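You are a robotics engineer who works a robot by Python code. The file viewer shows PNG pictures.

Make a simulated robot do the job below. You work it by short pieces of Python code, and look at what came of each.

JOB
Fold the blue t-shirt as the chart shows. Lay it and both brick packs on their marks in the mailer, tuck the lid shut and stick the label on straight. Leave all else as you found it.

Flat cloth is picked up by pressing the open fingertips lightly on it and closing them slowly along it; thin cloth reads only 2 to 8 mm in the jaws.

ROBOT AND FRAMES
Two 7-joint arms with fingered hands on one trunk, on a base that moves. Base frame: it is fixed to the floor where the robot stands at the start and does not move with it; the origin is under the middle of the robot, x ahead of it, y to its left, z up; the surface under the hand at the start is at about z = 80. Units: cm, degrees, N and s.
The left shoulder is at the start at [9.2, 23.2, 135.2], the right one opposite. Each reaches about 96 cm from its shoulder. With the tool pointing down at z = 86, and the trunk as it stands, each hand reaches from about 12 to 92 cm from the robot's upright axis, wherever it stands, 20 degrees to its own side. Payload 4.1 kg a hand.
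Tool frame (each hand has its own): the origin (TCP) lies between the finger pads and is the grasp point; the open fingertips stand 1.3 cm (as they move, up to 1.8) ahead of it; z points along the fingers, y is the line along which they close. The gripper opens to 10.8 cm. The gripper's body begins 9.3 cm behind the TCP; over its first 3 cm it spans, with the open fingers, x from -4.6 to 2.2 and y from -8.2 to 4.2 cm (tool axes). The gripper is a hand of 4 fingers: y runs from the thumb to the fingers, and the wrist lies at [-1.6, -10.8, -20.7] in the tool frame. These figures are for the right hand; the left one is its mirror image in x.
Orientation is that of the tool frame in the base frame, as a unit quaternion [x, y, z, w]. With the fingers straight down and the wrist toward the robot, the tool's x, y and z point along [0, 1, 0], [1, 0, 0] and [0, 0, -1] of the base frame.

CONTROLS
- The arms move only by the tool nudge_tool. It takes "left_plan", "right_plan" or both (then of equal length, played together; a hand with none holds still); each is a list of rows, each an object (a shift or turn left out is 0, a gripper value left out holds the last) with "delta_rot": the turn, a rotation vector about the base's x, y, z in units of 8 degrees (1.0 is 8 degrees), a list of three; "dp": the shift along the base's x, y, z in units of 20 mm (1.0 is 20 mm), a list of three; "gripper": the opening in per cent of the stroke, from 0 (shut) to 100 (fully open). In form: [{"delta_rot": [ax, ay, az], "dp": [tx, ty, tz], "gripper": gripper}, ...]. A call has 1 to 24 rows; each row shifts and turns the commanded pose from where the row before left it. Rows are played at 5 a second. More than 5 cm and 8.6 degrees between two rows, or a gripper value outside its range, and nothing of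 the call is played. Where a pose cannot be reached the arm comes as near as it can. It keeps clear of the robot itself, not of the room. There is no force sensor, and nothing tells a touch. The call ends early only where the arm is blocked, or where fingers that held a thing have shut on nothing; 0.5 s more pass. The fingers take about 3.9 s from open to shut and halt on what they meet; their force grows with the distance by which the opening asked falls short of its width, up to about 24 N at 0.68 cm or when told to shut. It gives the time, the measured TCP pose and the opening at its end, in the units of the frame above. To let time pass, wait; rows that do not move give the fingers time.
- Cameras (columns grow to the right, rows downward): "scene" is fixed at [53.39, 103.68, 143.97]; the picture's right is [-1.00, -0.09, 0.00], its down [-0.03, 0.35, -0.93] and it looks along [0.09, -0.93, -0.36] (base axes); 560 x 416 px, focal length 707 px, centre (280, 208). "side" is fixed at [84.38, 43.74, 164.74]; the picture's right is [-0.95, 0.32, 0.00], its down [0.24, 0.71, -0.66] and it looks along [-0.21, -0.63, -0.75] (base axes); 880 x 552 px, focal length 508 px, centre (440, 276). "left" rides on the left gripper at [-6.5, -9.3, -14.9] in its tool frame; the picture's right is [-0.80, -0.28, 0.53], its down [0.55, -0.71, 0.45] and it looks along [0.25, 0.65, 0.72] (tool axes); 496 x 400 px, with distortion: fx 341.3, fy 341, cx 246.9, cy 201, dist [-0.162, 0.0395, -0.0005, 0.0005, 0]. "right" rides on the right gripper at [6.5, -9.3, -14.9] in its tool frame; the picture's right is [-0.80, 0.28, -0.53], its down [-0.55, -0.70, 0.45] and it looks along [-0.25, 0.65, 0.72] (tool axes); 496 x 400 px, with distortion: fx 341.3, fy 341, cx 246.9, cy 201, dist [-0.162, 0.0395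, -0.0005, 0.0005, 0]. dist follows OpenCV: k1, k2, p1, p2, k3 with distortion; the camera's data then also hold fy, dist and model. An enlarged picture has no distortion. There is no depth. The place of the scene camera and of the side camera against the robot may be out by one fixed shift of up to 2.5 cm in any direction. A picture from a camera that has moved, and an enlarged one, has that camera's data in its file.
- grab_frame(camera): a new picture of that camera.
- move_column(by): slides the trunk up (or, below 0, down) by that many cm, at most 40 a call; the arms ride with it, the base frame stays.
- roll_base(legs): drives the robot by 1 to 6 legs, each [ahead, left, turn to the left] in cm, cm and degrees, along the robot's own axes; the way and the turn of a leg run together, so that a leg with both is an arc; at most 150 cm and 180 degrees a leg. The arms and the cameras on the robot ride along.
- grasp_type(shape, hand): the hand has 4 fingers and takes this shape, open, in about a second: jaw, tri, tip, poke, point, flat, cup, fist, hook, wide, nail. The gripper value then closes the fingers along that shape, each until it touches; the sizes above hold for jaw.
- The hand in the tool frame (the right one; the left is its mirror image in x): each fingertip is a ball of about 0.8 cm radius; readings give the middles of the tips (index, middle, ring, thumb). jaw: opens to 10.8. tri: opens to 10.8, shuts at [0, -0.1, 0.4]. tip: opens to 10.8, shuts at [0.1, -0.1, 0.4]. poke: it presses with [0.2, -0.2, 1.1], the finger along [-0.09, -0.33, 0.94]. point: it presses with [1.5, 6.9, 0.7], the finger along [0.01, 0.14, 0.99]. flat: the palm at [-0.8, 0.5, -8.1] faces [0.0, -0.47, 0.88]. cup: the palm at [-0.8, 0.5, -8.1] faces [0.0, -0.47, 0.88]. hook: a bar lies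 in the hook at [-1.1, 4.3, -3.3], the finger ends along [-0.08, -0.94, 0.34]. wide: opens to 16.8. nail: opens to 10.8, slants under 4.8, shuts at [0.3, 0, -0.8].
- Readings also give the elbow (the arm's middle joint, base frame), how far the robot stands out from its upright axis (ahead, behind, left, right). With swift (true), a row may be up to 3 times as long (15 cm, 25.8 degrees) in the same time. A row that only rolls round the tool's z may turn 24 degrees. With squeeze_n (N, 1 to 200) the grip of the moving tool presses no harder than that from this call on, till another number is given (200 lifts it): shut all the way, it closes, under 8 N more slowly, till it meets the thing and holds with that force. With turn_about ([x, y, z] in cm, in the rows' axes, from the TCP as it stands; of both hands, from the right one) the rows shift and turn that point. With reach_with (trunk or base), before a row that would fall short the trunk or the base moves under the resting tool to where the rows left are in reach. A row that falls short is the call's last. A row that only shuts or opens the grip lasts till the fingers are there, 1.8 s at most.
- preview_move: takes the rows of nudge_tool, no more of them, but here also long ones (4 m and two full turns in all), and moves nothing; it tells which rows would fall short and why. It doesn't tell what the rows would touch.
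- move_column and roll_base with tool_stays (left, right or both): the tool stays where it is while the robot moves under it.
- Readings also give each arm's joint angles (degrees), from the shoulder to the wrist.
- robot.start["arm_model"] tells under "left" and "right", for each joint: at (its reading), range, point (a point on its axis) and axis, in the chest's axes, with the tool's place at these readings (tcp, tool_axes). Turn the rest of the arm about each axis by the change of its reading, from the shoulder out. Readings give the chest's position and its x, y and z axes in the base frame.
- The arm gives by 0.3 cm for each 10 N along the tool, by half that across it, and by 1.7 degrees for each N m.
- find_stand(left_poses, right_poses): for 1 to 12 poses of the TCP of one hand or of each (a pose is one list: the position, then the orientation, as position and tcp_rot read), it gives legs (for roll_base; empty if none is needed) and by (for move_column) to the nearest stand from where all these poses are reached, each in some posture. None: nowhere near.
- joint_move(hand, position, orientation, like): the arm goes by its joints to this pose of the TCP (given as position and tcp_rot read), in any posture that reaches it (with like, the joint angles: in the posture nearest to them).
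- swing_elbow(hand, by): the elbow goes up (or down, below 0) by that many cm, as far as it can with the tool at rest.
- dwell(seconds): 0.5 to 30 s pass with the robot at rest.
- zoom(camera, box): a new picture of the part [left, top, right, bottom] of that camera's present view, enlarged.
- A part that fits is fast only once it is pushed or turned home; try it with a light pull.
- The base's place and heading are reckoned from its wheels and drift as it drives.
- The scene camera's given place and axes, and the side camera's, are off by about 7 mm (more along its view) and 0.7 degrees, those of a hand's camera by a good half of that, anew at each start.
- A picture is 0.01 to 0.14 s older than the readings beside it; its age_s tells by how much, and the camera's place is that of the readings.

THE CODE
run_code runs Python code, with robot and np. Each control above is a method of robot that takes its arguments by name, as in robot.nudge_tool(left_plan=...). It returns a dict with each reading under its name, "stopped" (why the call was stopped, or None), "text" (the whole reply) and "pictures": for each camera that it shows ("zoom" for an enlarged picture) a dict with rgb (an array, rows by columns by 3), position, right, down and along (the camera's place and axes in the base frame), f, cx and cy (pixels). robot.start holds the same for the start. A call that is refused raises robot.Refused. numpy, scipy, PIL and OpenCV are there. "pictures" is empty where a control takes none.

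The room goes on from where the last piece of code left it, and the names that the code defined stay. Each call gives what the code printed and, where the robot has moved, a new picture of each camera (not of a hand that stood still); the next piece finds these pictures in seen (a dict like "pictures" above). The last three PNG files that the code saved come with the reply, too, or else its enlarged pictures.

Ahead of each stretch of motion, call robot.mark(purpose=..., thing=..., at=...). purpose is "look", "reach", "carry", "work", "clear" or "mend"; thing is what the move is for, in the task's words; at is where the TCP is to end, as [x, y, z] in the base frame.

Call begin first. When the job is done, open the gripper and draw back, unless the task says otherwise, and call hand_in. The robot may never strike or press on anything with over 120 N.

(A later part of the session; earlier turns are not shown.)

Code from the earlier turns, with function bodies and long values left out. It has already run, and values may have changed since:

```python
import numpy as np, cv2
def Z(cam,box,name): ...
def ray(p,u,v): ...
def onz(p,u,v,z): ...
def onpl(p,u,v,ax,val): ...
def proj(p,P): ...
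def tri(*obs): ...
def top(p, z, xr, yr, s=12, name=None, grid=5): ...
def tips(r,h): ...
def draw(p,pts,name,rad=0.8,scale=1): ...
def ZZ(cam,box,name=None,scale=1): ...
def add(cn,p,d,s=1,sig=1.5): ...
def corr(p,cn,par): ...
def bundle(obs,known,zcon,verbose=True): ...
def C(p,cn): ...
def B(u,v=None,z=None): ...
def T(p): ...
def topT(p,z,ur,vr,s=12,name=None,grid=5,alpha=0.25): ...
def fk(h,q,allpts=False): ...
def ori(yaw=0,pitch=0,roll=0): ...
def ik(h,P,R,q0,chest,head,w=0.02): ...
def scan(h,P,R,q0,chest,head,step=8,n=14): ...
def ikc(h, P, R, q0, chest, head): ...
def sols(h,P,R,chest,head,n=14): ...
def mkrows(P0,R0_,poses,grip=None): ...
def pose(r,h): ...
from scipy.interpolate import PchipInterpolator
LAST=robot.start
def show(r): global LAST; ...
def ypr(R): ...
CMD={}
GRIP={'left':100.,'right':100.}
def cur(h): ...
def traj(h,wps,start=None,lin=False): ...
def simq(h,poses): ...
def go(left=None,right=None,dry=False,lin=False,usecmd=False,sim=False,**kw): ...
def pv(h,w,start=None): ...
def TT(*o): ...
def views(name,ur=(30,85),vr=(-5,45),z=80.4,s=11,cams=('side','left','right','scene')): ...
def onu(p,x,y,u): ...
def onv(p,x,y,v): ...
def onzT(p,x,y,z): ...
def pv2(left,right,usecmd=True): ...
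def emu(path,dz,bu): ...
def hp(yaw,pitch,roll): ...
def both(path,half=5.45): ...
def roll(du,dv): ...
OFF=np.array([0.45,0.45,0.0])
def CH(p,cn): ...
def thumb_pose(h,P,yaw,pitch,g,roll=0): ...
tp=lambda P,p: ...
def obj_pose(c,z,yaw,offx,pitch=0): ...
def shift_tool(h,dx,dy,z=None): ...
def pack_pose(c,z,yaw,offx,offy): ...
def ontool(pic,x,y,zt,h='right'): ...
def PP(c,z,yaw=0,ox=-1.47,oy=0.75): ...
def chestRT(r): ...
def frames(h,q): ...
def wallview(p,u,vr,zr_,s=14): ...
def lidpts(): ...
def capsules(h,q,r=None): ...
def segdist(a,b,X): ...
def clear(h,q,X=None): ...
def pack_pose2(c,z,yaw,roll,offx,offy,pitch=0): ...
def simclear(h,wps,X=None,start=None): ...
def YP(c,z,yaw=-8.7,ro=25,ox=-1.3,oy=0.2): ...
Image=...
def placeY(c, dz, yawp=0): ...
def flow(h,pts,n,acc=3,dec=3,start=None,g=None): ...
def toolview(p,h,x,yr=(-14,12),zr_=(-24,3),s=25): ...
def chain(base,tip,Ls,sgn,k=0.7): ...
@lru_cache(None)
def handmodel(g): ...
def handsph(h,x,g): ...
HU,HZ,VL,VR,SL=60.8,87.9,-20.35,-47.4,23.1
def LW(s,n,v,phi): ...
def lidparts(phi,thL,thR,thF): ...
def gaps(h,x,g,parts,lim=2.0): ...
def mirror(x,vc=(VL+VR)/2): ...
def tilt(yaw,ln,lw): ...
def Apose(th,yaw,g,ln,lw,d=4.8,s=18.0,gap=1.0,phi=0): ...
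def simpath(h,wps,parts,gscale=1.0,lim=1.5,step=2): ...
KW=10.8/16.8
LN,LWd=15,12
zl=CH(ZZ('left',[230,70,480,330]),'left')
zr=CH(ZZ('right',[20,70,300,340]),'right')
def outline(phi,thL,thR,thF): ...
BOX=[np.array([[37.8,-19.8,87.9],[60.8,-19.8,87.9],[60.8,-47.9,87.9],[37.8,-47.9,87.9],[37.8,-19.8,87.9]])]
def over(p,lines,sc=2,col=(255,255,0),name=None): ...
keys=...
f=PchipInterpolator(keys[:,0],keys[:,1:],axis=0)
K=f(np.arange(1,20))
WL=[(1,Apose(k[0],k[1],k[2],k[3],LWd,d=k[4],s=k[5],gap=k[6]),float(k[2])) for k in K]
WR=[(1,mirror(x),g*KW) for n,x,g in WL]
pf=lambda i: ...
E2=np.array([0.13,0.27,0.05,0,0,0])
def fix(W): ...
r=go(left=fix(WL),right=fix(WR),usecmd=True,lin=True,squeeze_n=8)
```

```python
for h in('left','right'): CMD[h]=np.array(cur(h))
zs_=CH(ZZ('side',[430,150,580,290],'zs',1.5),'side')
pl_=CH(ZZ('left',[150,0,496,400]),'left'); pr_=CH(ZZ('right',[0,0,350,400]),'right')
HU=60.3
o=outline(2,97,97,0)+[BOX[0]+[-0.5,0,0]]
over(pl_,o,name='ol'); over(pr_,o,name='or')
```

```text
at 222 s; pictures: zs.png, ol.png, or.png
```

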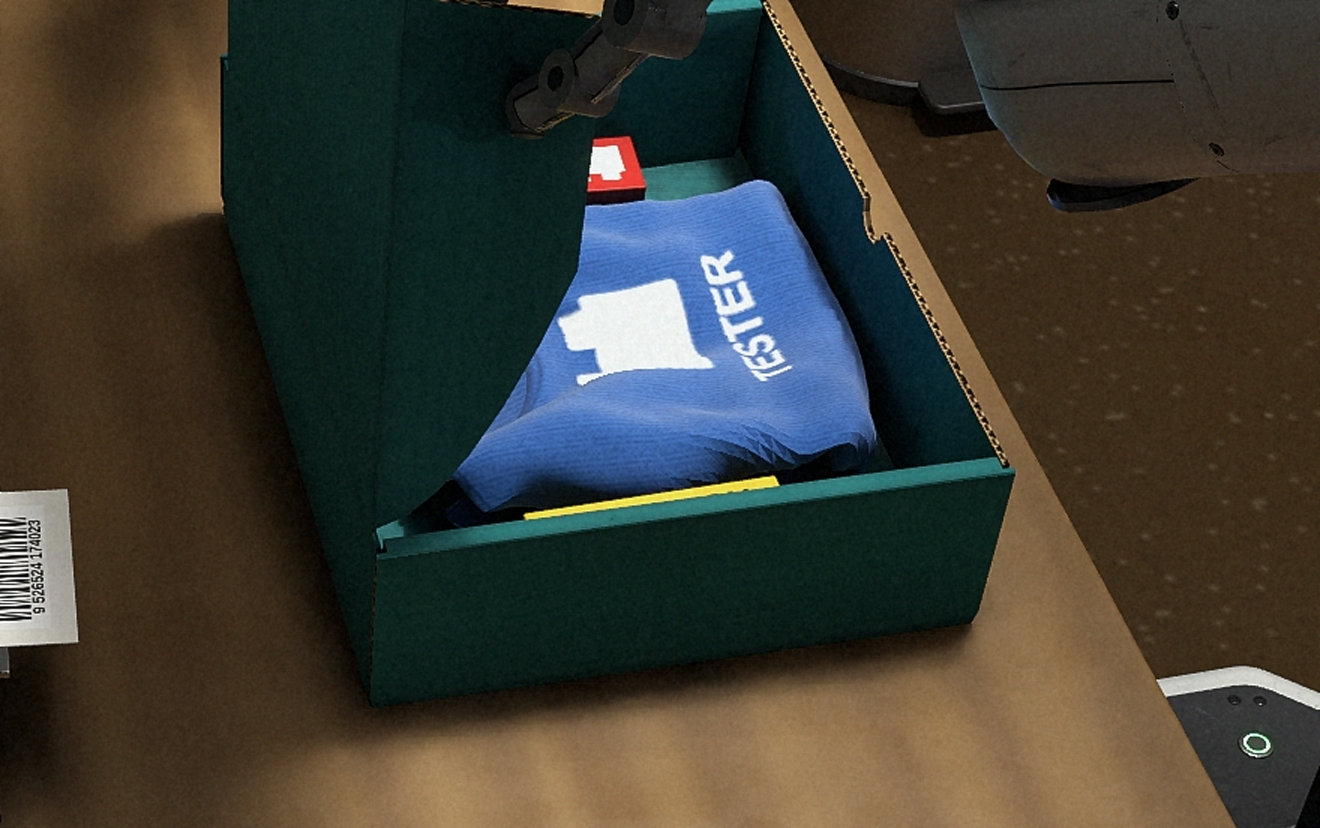

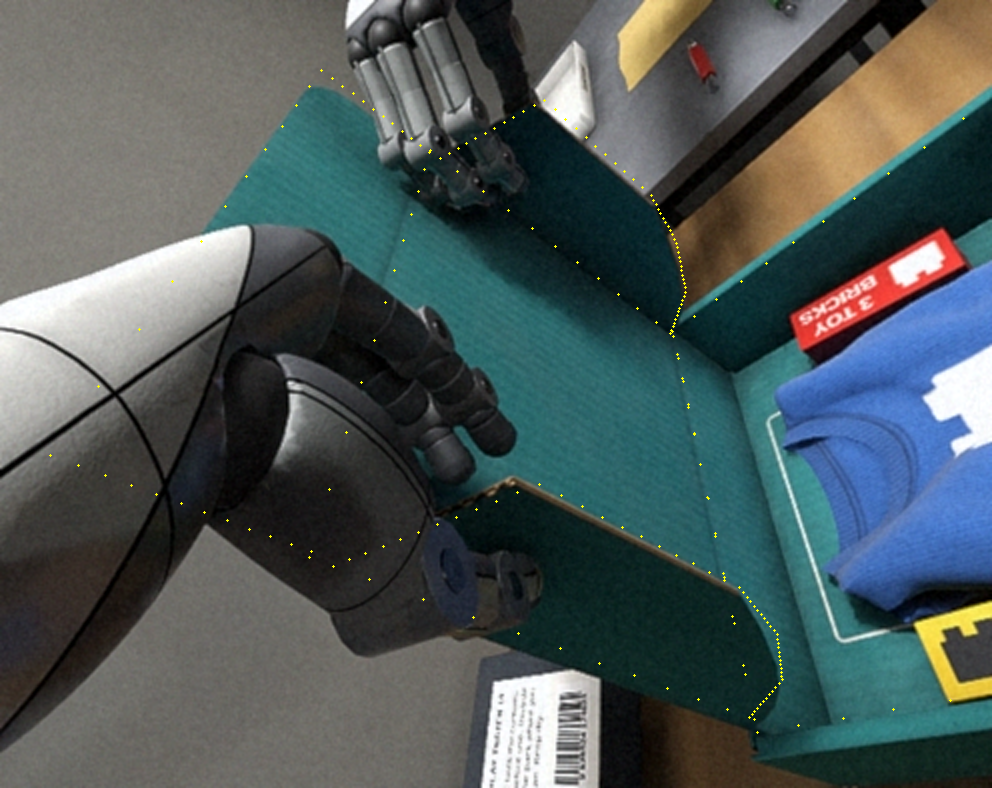

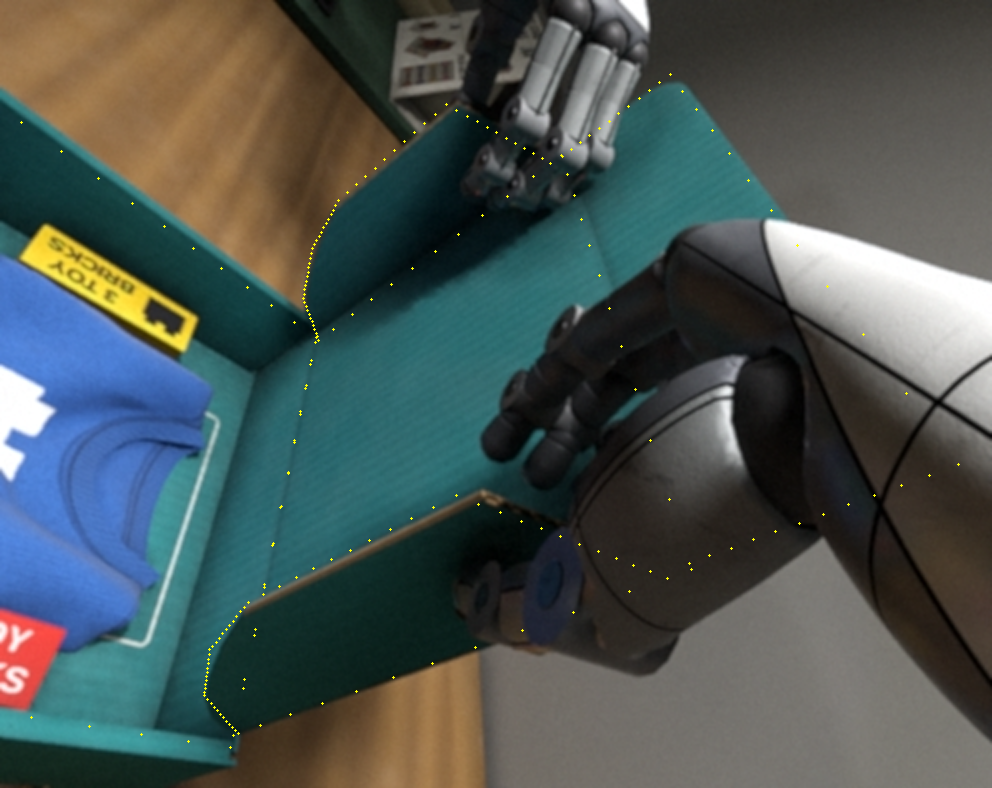

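```python
HU=60.35
print(np.round(cur('left'),2),np.round(cur('right'),2),LAST['clock'])
GRIP['left']=31; GRIP['right']=32*KW
a=[Apose(th,yw,32,ln,LWd,d=4.7,s=17.9,phi=1.5) for th,yw,ln in((102,-77,22),(108,-76,23),(112,-75,23.5))]
rel=[Apose(th,yw,g,23,LWd,d=4.9,s=18.0,phi=1.5) for th,yw,g in((104,-77,37),(95,-79,42),(85,-81,47),(75,-83,52),(66,-85,57),(60,-86,60))]
WL=[(1,x,32) for x in a]+[(1,a[-1],32)]+[(1,x,g) for x,g in zip(rel,(37,42,47,52,57,60))]
WR=[(1,mirror(x),g*KW) for n,x,g in WL]
for th in (70,95):
    print(th,gaps('left',WL[-1][1],60,lidparts(1,th,th,0),1.5))
print(gaps('left',a[-1],32,lidparts(1.5,112,112,0),1.5))
Pl,Rl,_=handsph('left',WL[-1][1],60); print('innermost v of left hand',(Pl[:,1]-Rl).min())
robot.mark(purpose='work',thing='side wings of the mailer lid',at=B(WR[-1][1][:3]).round(1).tolist())
r=go(left=fix(WL),right=fix(WR),usecmd=True,lin=True)
if r:
    pl_=CH(ZZ('left',[150,0,496,400]),'left'); pr_=CH(ZZ('right',[0,0,350,400]),'right')
    o=outline(1,80,80,0)+[BOX[0]+[-0.45,0,0]]
    over(pl_,o,name='ol'); over(pr_,o,name='or')
```

```text
[ 56.39 -21.9  106.81 -71.79  16.74  17.43] [ 56.35 -45.02 106.76  71.93  17.24 -17.71] 221.8
70 {'ring-panel': 0.3, 'ring-flap': 0.8, 'thumb-wingL': 0.8}
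95 {'ring-panel': 0.3, 'ring-flap': 0.8}
{'thumb-wingL': 0.0, 'ring-panel': 0.3, 'ring-flap': 0.6}
innermost v of left hand -26.672437092284518
t=224.6 stopped=None
left: T[56.51, -20.3, 106.89] yaw -86.8 z[0.393, -0.194, -0.899] gap 6.45 q[66, 71, -102, 121, -19, -5, 61] elbow[36.0, 22.0, 138.0]
      tips [[-0.89, 3.97, 0.41], [0.98, 3.99, 0.38], [2.78, 4.03, -0.05], [0.47, -4.28, 0.31]]
right: T[56.48, -45.88, 106.97] yaw 86.6 z[0.388, 0.197, -0.9] gap 6.4 q[62, 73, -99, 125, -5, -8, 46] elbow[36.0, -88.0, 138.0]
      tips [[0.97, 3.95, 0.34], [-0.96, 3.83, 0.53], [-2.79, 4.04, 0.05], [-0.51, -4.35, 0.15]]
base [0.67, -33.26, -6.1] chest [0.93, -33.66, 138.92] out [56.0, 29.0, 63.0, 64.0]
at 225 s; pictures: scene, right, left, side, ol.png, or.png
```

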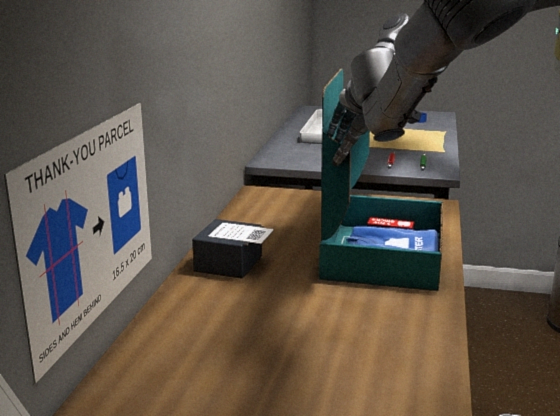

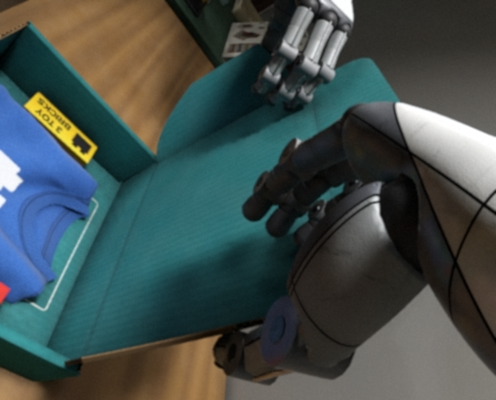

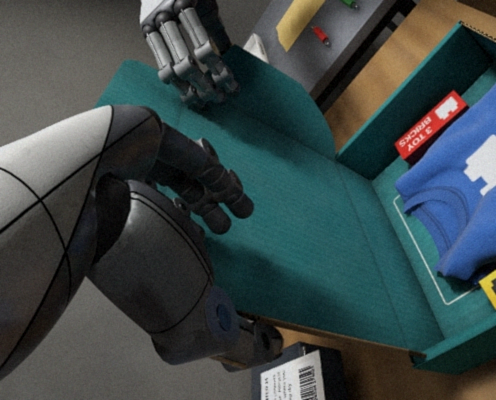

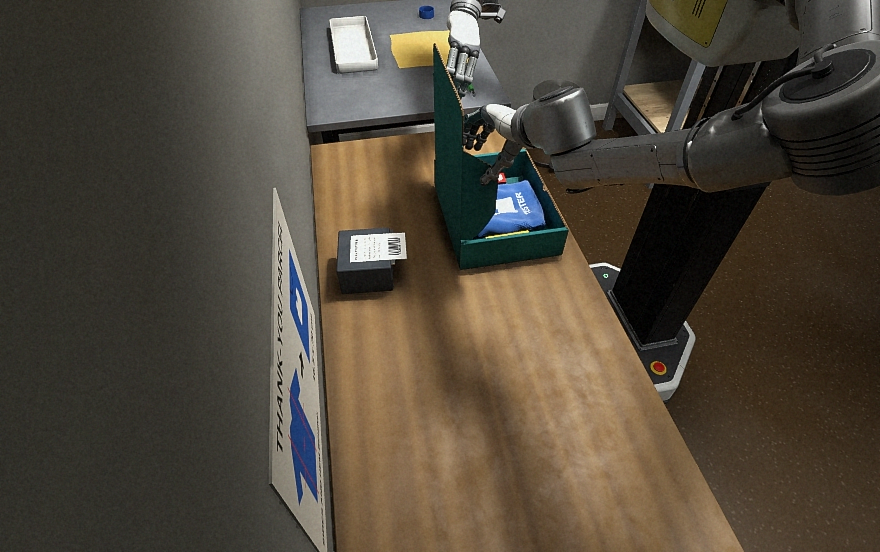

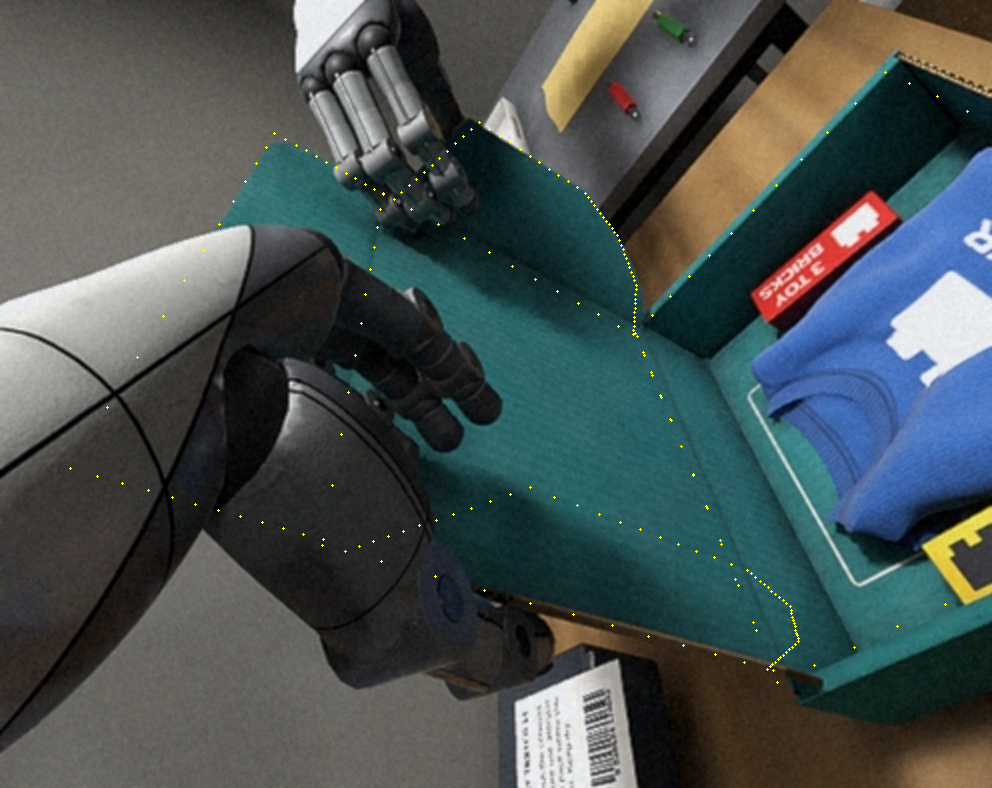

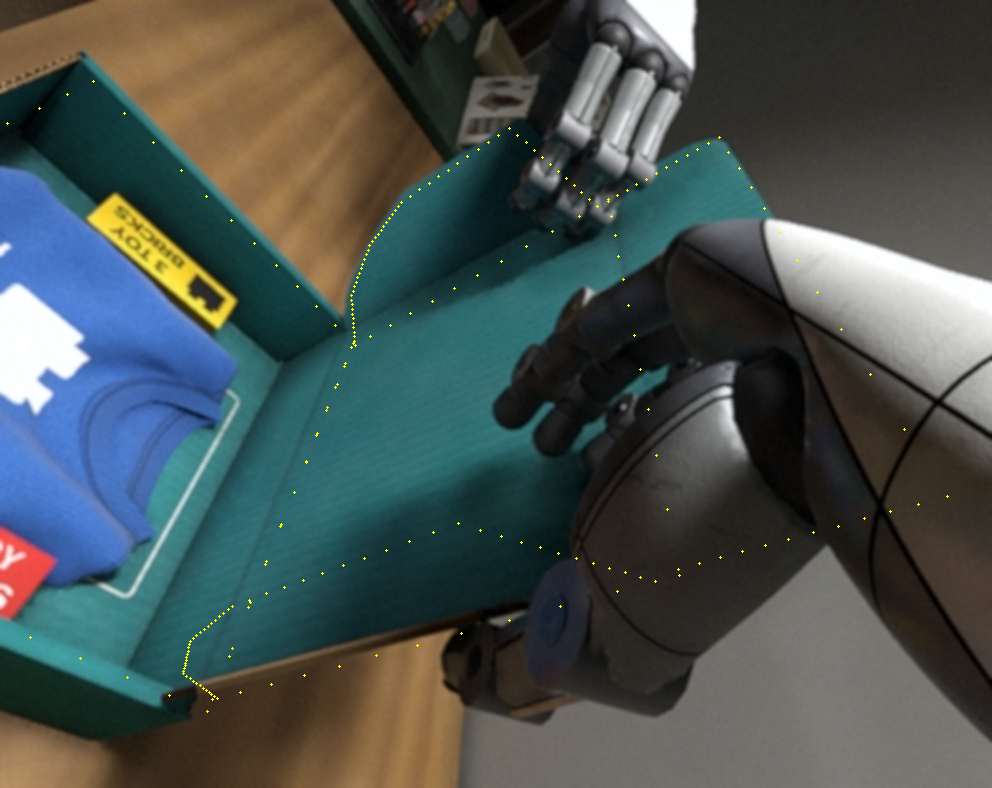

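```python
zs_=CH(ZZ('side',[430,150,580,290],'zs',1.5),'side')
zc_=CH(ZZ('scene',[290,60,450,300],'zc',2),'scene')
for h in('left','right'):
    print(h,'cmd',np.round(CMD[h],2),'meas',np.round(cur(h),2)); print([(T(t)-OFF).round(2).tolist() for t in tips(LAST,h)])
print(TT((pl_,467/2,119/2),(pr_,600/2,592/2)))
HU=59.65
o=outline(0,57,57,0)+[BOX[0]+[-1.15,0,0]]
a=over(pl_,o); b=over(pr_,o); Image.fromarray(np.hstack([a,b])).save('o.png')
```

```text
left cmd [ 56.48 -20.2  106.9  -80.77  14.57  21.52] meas [ 56.51 -20.3  106.89 -81.3   14.55  21.8 ]
[[55.62, -24.81, 107.12], [57.32, -24.56, 107.84], [58.81, -24.27, 108.91], [56.38, -16.59, 105.79]]
right cmd [ 56.48 -46.11 106.9   80.77  14.57 -21.52] meas [ 56.48 -45.88 106.97  81.06  14.77 -21.39]
[[55.5, -42.29, 107.25], [57.34, -42.65, 107.75], [58.85, -42.8, 108.9], [56.3, -50.59, 105.99]]
(array([ 54.37, -50.23, 109.32]), [1.39, 1.39])
at 225 s; pictures: zs.png, zc.png, o.png
```

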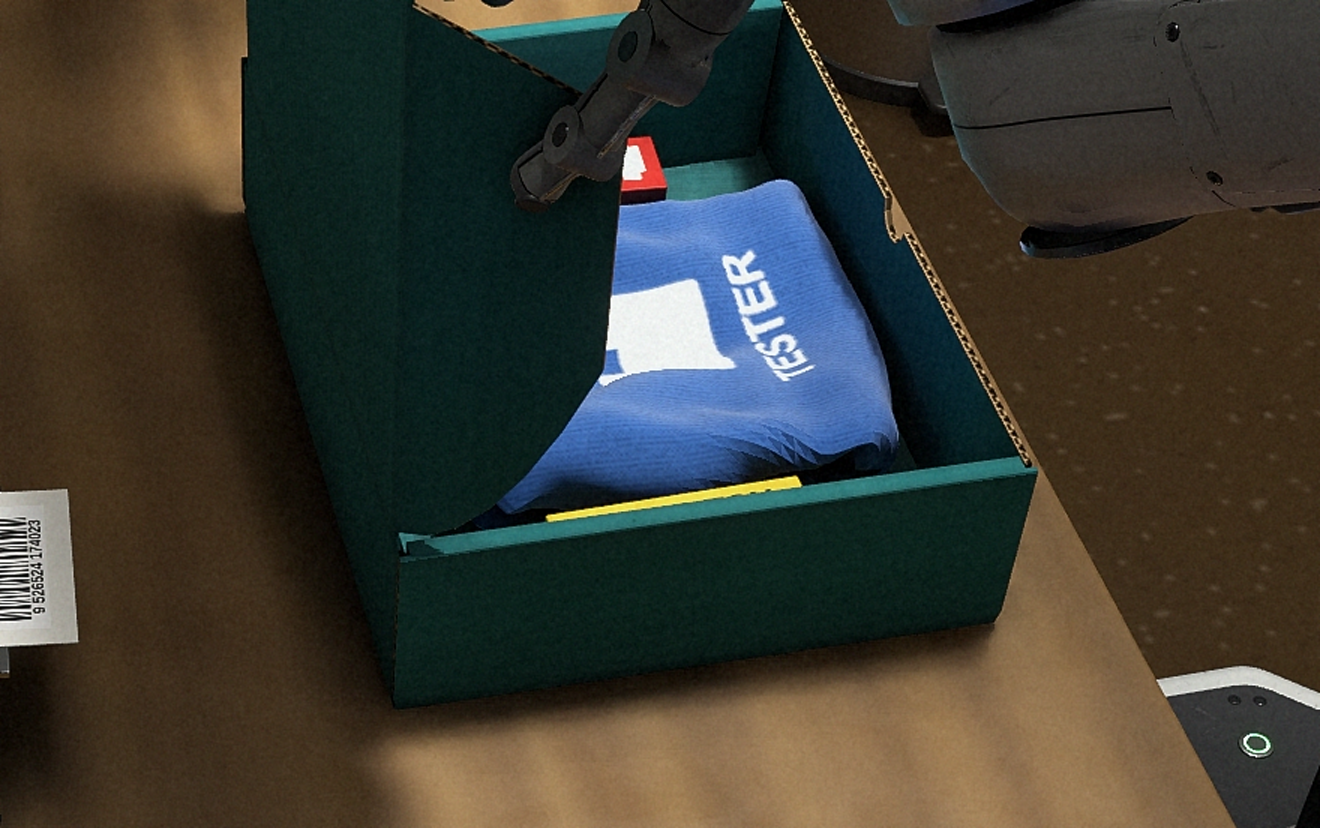

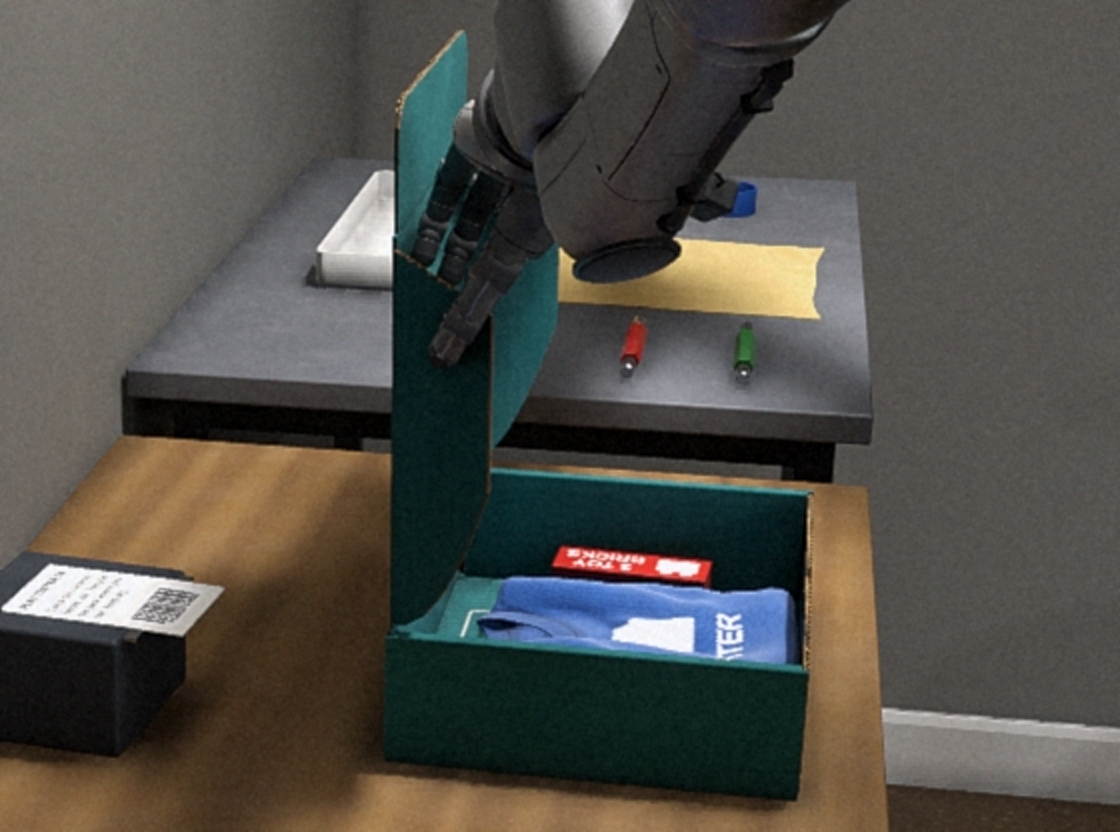

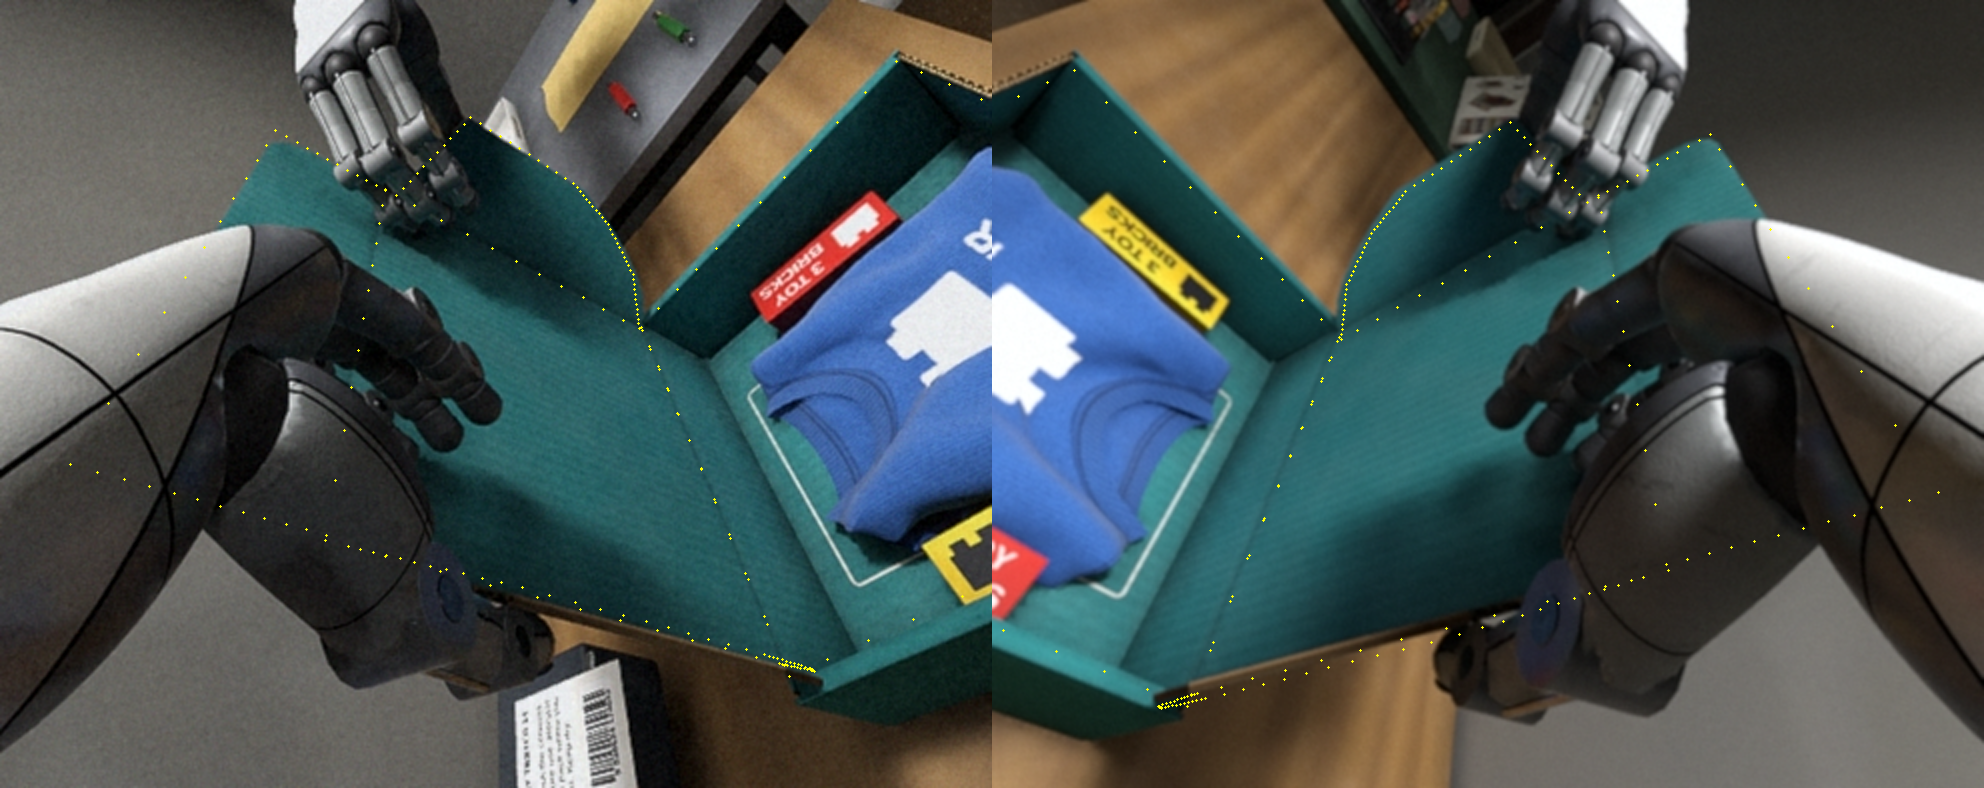

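```python
VL,VR=-20.1,-47.15
def mirror(x):
    vc=(VL+VR)/2
    return [x[0],2*(vc+OFF[1])-x[1],x[2],-x[3],x[4],-x[5]]
WL=[(1,Apose(th,yw,60,ln,LWd,d=4.8,s=18.0,gap=1.1),60) for th,yw,ln in((50,-92,22.5),(42,-98,22),(34,-104,21),(28,-109,20))]
WR=[(1,mirror(x),g*KW) for n,x,g in WL]
simpath('left',WL,lidparts(0,50,50,0),lim=1.5,step=1)
robot.mark(purpose='clear',thing='side wings of the mailer lid',at=B(WR[-1][1][:3]).round(1).tolist())
r=go(left=fix(WL),right=fix(WR),usecmd=True,lin=True)
if r:
    pl_=CH(ZZ('left',[150,0,496,400]),'left'); pr_=CH(ZZ('right',[0,0,350,400]),'right')
    o=outline(0,50,50,0)+[BOX[0]+[-1.15,0.25,0]]
    a=over(pl_,o); b=over(pr_,o); Image.fromarray(np.hstack([a,b])).save('o.png')
    zs_=CH(ZZ('side',[430,150,580,290],'zs',1.5),'side')
```

```text
0 [56.5, -19.6, 106.8, -87.2, 12.2, 22.4] 60 [70, 70, -106, 118, -19, 1, 60] 0.0 {'thumb-wingL': 0.1, 'ring-panel': 0.2, 'ring-flap': 0.9}
   1 [56.7, -19.2, 106.6, -93.7, 9.7, 23.1] 60 [73, 69, -109, 116, -21, 6, 58] 0.0 {'ring-panel': 0.4, 'thumb-wingL': 0.8, 'ring-flap': 1.3}
   2 [56.9, -18.8, 106.5, -100.3, 7.3, 23.0] 60 [77, 68, -111, 113, -22, 12, 57] 0.0 {'ring-panel': 0.6, 'thumb-wingL': 1.4}
   3 [57.1, -18.5, 106.4, -105.8, 5.4, 22.6] 60 [79, 67, -113, 110, -23, 17, 55] 0.0 {'ring-panel': 0.8}
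t=226.1 stopped=None
left: T[57.21, -18.32, 106.42] yaw -108.2 z[0.343, -0.2, -0.918] gap 6.4 q[78, 68, -112, 111, -22, 18, 54] elbow[38.0, 19.0, 143.0]
      tips [[-0.83, 3.94, 0.43], [0.98, 3.99, 0.38], [2.78, 4.03, -0.05], [0.36, -4.05, 0.24]]
right: T[57.22, -47.37, 106.49] yaw 108.0 z[0.34, 0.198, -0.919] gap 6.45 q[84, 69, -121, 116, -6, 12, 39] elbow[40.0, -85.0, 145.0]
      tips [[0.87, 4.01, 0.36], [-0.96, 3.96, 0.5], [-2.79, 4.04, 0.05], [-0.43, -4.07, 0.24]]
base [0.67, -33.26, -6.1] chest [0.95, -33.63, 138.92] out [56.0, 29.0, 61.0, 60.0]
at 226 s; pictures: scene, right, left, side, o.png, zs.png
```

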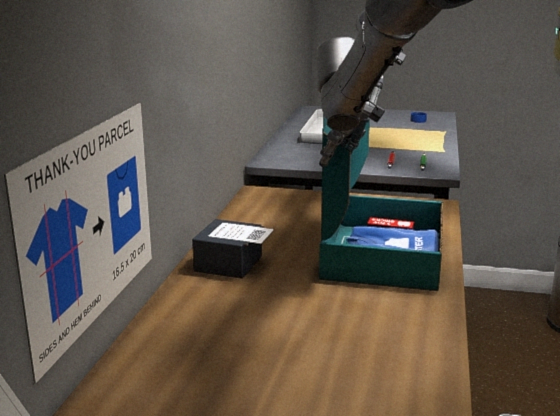

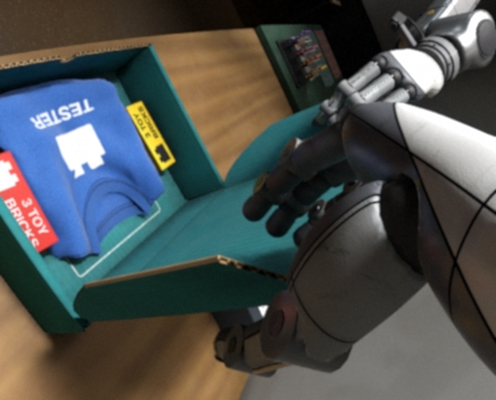

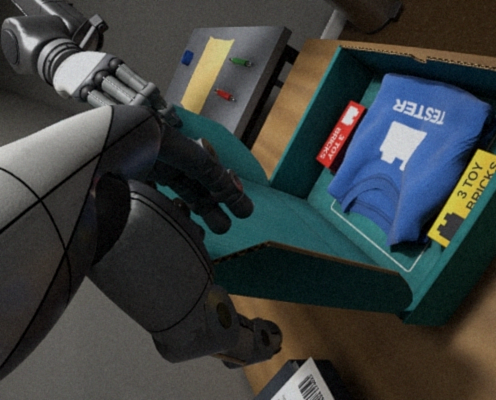

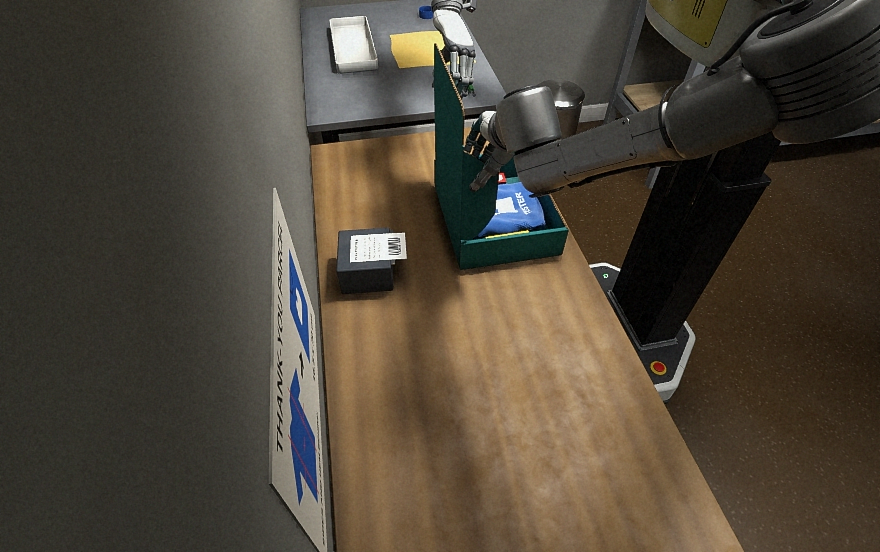

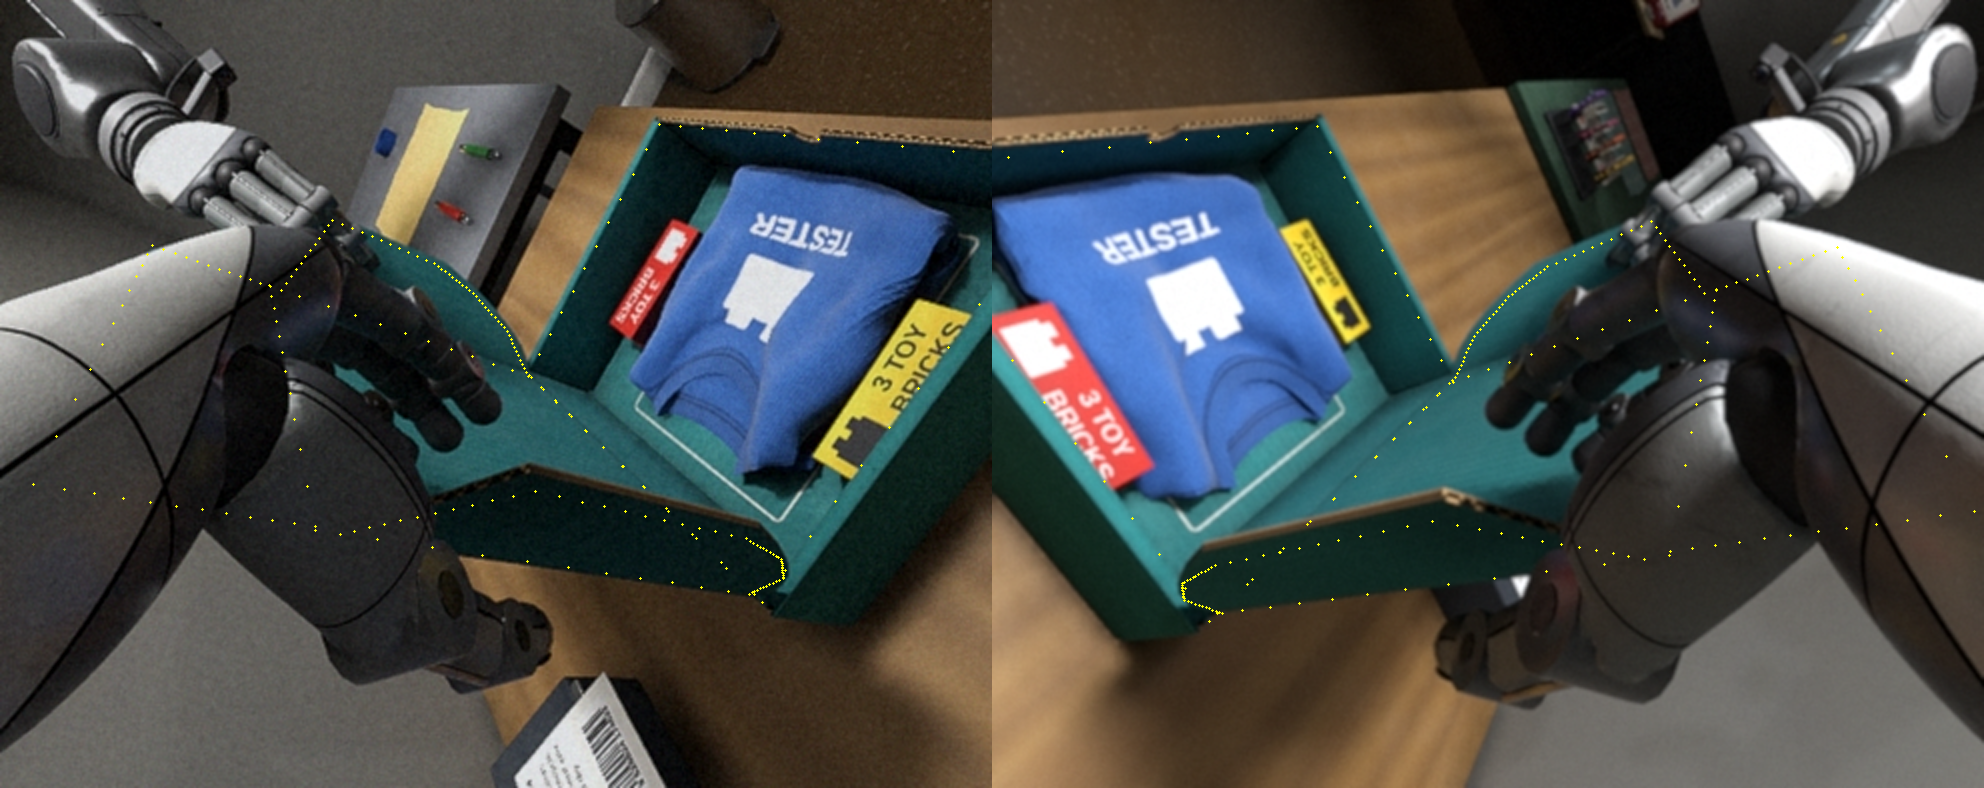

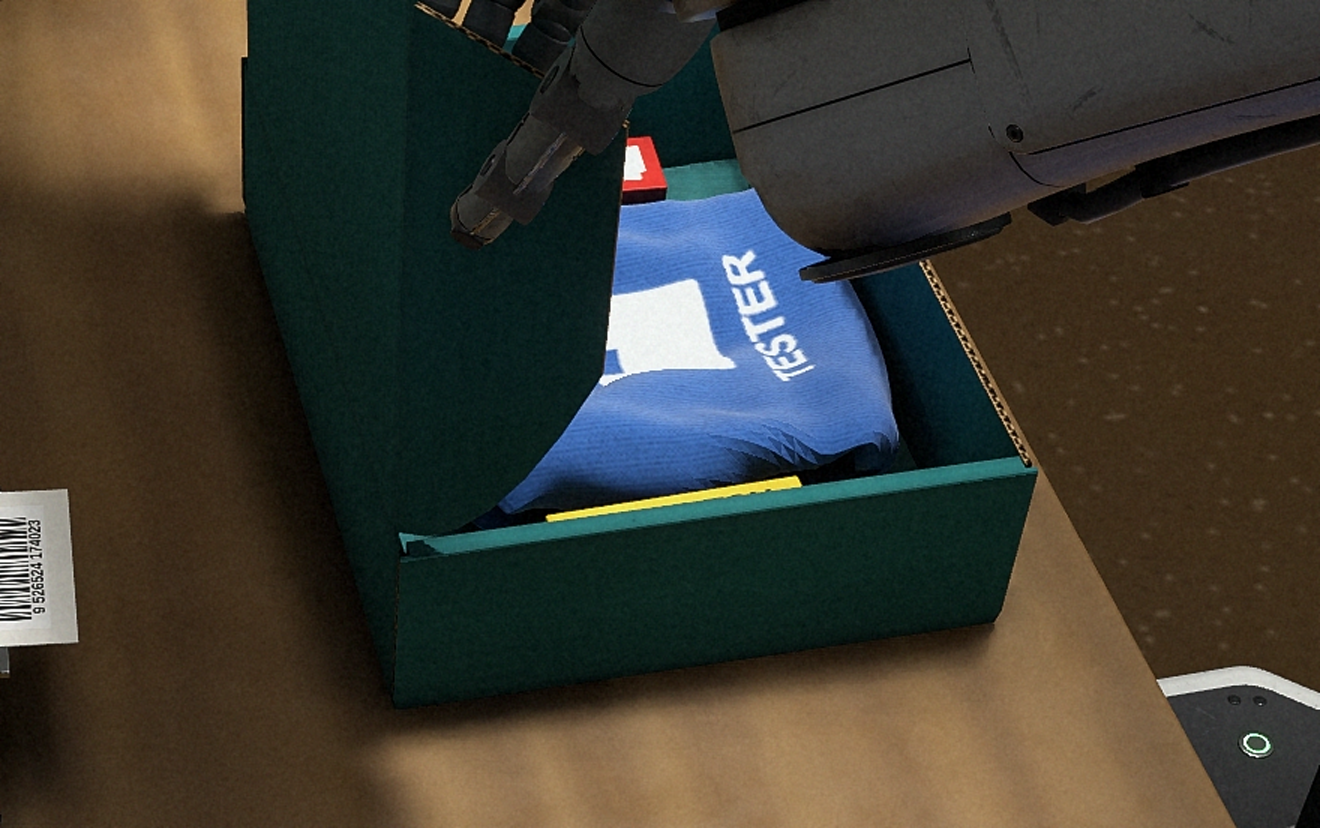

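```python
def yf(g): return 0.83+0.0527*g
def Fpinch(th,p,d=5.4,v=-34.2,phi=0):
    t=np.radians(th); P=LW(SL+d*np.cos(t),d*np.sin(t),v,phi)
    return list(P+OFF-T(ori(0,p,0).apply([0,0,0.35])))+[0,p,0]
def Fpush(th,p,g,d=5.4,v=-34.2,phi=0,gap=0.95):
    t=np.radians(th); P=LW(SL+d*np.cos(t)+gap*np.sin(t),d*np.sin(t)-gap*np.cos(t),v,phi)
    return list(P+OFF-T(ori(0,p,0).apply([0,yf(g),0.42])))+[0,p,0]
def Bpose(phi,yaw,ln,lw,g,th=92,s=18.5,d=4.3,gap=0.97):
    return Apose(th,yaw,g,ln,lw,d=d,s=s,gap=gap,phi=phi)
from scipy.optimize import brentq
def fingap(x,g,phi):
    P,Rr,N=handsph('left',x,g); m=np.isin(N,['index','middle','ring'])
    nh=np.array([-np.cos(np.radians(phi)),0,-np.sin(np.radians(phi))]); sh=np.array([-np.sin(np.radians(phi)),0,np.cos(np.radians(phi))])
    Q=P[m]-[HU,0,HZ]; gp=-(Q@nh)-Rr[m]-0.15; ss=Q@sh; gp=np.where(ss<SL+0.8,gp,9); i=gp.argmin()
    return gp[i],ss[i],P[m][i,1]-VL,N[m][i]
q=np.array(LAST['left_joint angles'],float); chs=np.array(LAST['chest position']); hd=LAST['robot x, y, heading'][2]
for lw,g in((25,72),(32,72),(20,80)):
    print('lw',lw,'g',g)
    for phi,ln in((0,0),(15,3),(30,10),(45,20),(56,28),(66,35)):
        try: yw=brentq(lambda y:fingap(Bpose(phi,y,ln,lw,g),g,phi)[0]-0.15,-100,-15)
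        except Exception as e: print(phi,'none',[round(fingap(Bpose(phi,y,ln,lw,g),g,phi)[0],1) for y in(-100,-80,-60,-40,-15)]); continue
        x=Bpose(phi,yw,ln,lw,g); q,ep,er,pts=ik('left',B(x[:3]),ori(*x[3:]),q,chs,hd)
        fg=fingap(x,g,phi)
        print('  ',phi,round(yw),np.round(x,1).tolist(),np.round(fg[1:3],1),fg[3],q.round(0).astype(int).tolist(),round(ep,1),gaps('left',x,g,lidparts(phi,92,92,65),1.0))
```

```text
lw 25 g 72
   0 -46 [58.6, -22.0, 108.2, -48.6, 18.5, -17.1] [21.6 -6.1] index [61, 68, -94, 119, 1, -8, 90] 0.0 {'thumb-wingL': 0.0, 'index-panel': 0.2, 'index-flap': 0.5}
   15 -51 [53.6, -22.2, 106.7, -53.2, 21.7, -13.1] [20.7 -6.5] index [50, 69, -88, 124, -9, -10, 87] 0.0 {'thumb-wingL': 0.0, 'index-panel': 0.2}
   30 -56 [49.2, -22.3, 104.1, -55.5, 26.2, -5.9] [20.1 -6.6] index [34, 68, -79, 127, -23, -14, 83] 0.0 {'thumb-wingL': 0.0, 'index-panel': 0.2}
   45 -61 [45.5, -22.4, 100.5, -55.6, 31.4, 3.9] [19.6 -6.7] index [15, 62, -68, 125, -41, -13, 77] 0.0 {'thumb-wingL': 0.0, 'index-panel': 0.2}
   56 -64 [43.6, -22.4, 97.4, -54.1, 35.3, 11.4] [19.2 -6.8] index [-2, 53, -55, 120, -53, -7, 70] 0.0 {'thumb-wingL': 0.0, 'index-panel': 0.2}
   66 -66 [42.4, -22.4, 94.3, -51.7, 38.8, 17.6] [18.7 -6.8] index [-17, 40, -41, 114, -56, 5, 54] 0.0 {'thumb-wingL': 0.0, 'index-panel': 0.2}
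lw 32 g 72
   0 -46 [58.6, -21.8, 108.6, -50.4, 24.1, -21.7] [22.5 -5.7] index [51, 68, -83, 114, -13, 1, 103] 0.0 {'thumb-wingL': 0.0, 'index-panel': 0.2, 'index-flap': 0.3}
   15 -53 [53.5, -22.0, 107.1, -56.3, 28.0, -16.5] [21.7 -6.1] index [39, 68, -76, 119, -20, 0, 96] 0.0 {'thumb-wingL': 0.0, 'index-panel': 0.2, 'index-flap': 0.6}
   30 -60 [48.9, -22.1, 104.5, -59.4, 32.5, -7.9] [21.2 -6.3] index [23, 66, -66, 122, -31, -1, 86] 0.0 {'thumb-wingL': 0.0, 'index-panel': 0.2, 'index-flap': 1.0}
   45 -66 [45.1, -22.2, 100.9, -59.6, 37.1, 3.1] [20.7 -6.5] index [4, 58, -54, 121, -41, 2, 73] 0.0 {'thumb-wingL': 0.0, 'index-panel': 0.2}
   56 -71 [43.1, -22.3, 97.7, -58.2, 40.2, 11.5] [20.3 -6.6] index [-9, 49, -45, 118, -47, 8, 59] 0.0 {'thumb-wingL': 0.0, 'index-panel': 0.2}
   66 -73 [41.9, -22.3, 94.5, -55.9, 42.9, 18.4] [19.7 -6.7] index [-18, 38, -38, 112, -48, 15, 44] 0.0 {'thumb-wingL': 0.0, 'index-panel': 0.2}
lw 20 g 80
   0 -49 [58.6, -22.7, 108.1, -51.2, 15.4, -12.9] [21.4 -7.3] index [55, 66, -81, 125, 37, -22, 50] 0.0 {'thumb-wingL': 0.0, 'index-panel': 0.2, 'index-flap': 0.5}
   15 -54 [53.6, -22.8, 106.6, -54.7, 18.0, -9.4] [20.4 -7.6] index [45, 66, -77, 131, 25, -24, 50] 0.0 {'thumb-wingL': 0.0, 'index-panel': 0.2, 'index-flap': 1.0}
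   30 -58 [49.2, -22.9, 104.0, -56.4, 22.1, -2.6] [19.7 -7.7] index [29, 64, -72, 134, 7, -26, 48] 0.0 {'thumb-wingL': 0.0, 'index-panel': 0.2}
   45 -61 [45.7, -22.9, 100.4, -56.1, 27.2, 6.7] [19.2 -7.8] index [12, 58, -65, 132, -12, -24, 43] 0.0 {'thumb-wingL': 0.0, 'index-panel': 0.2}
   56 -63 [43.7, -23.0, 97.3, -54.5, 31.2, 14.0] [18.7 -7.8] index [-2, 52, -58, 127, -25, -18, 37] 0.0 {'thumb-wingL': 0.0, 'index-panel': 0.2}
   66 -65 [42.6, -23.0, 94.2, -52.1, 35.0, 20.0] [18.2 -7.8] index [-13, 43, -50, 120, -34, -8, 30] 0.0 {'thumb-wingL': 0.0, 'index-panel': 0.2}
at 226 s; pictures: none, as the robot has not moved
```

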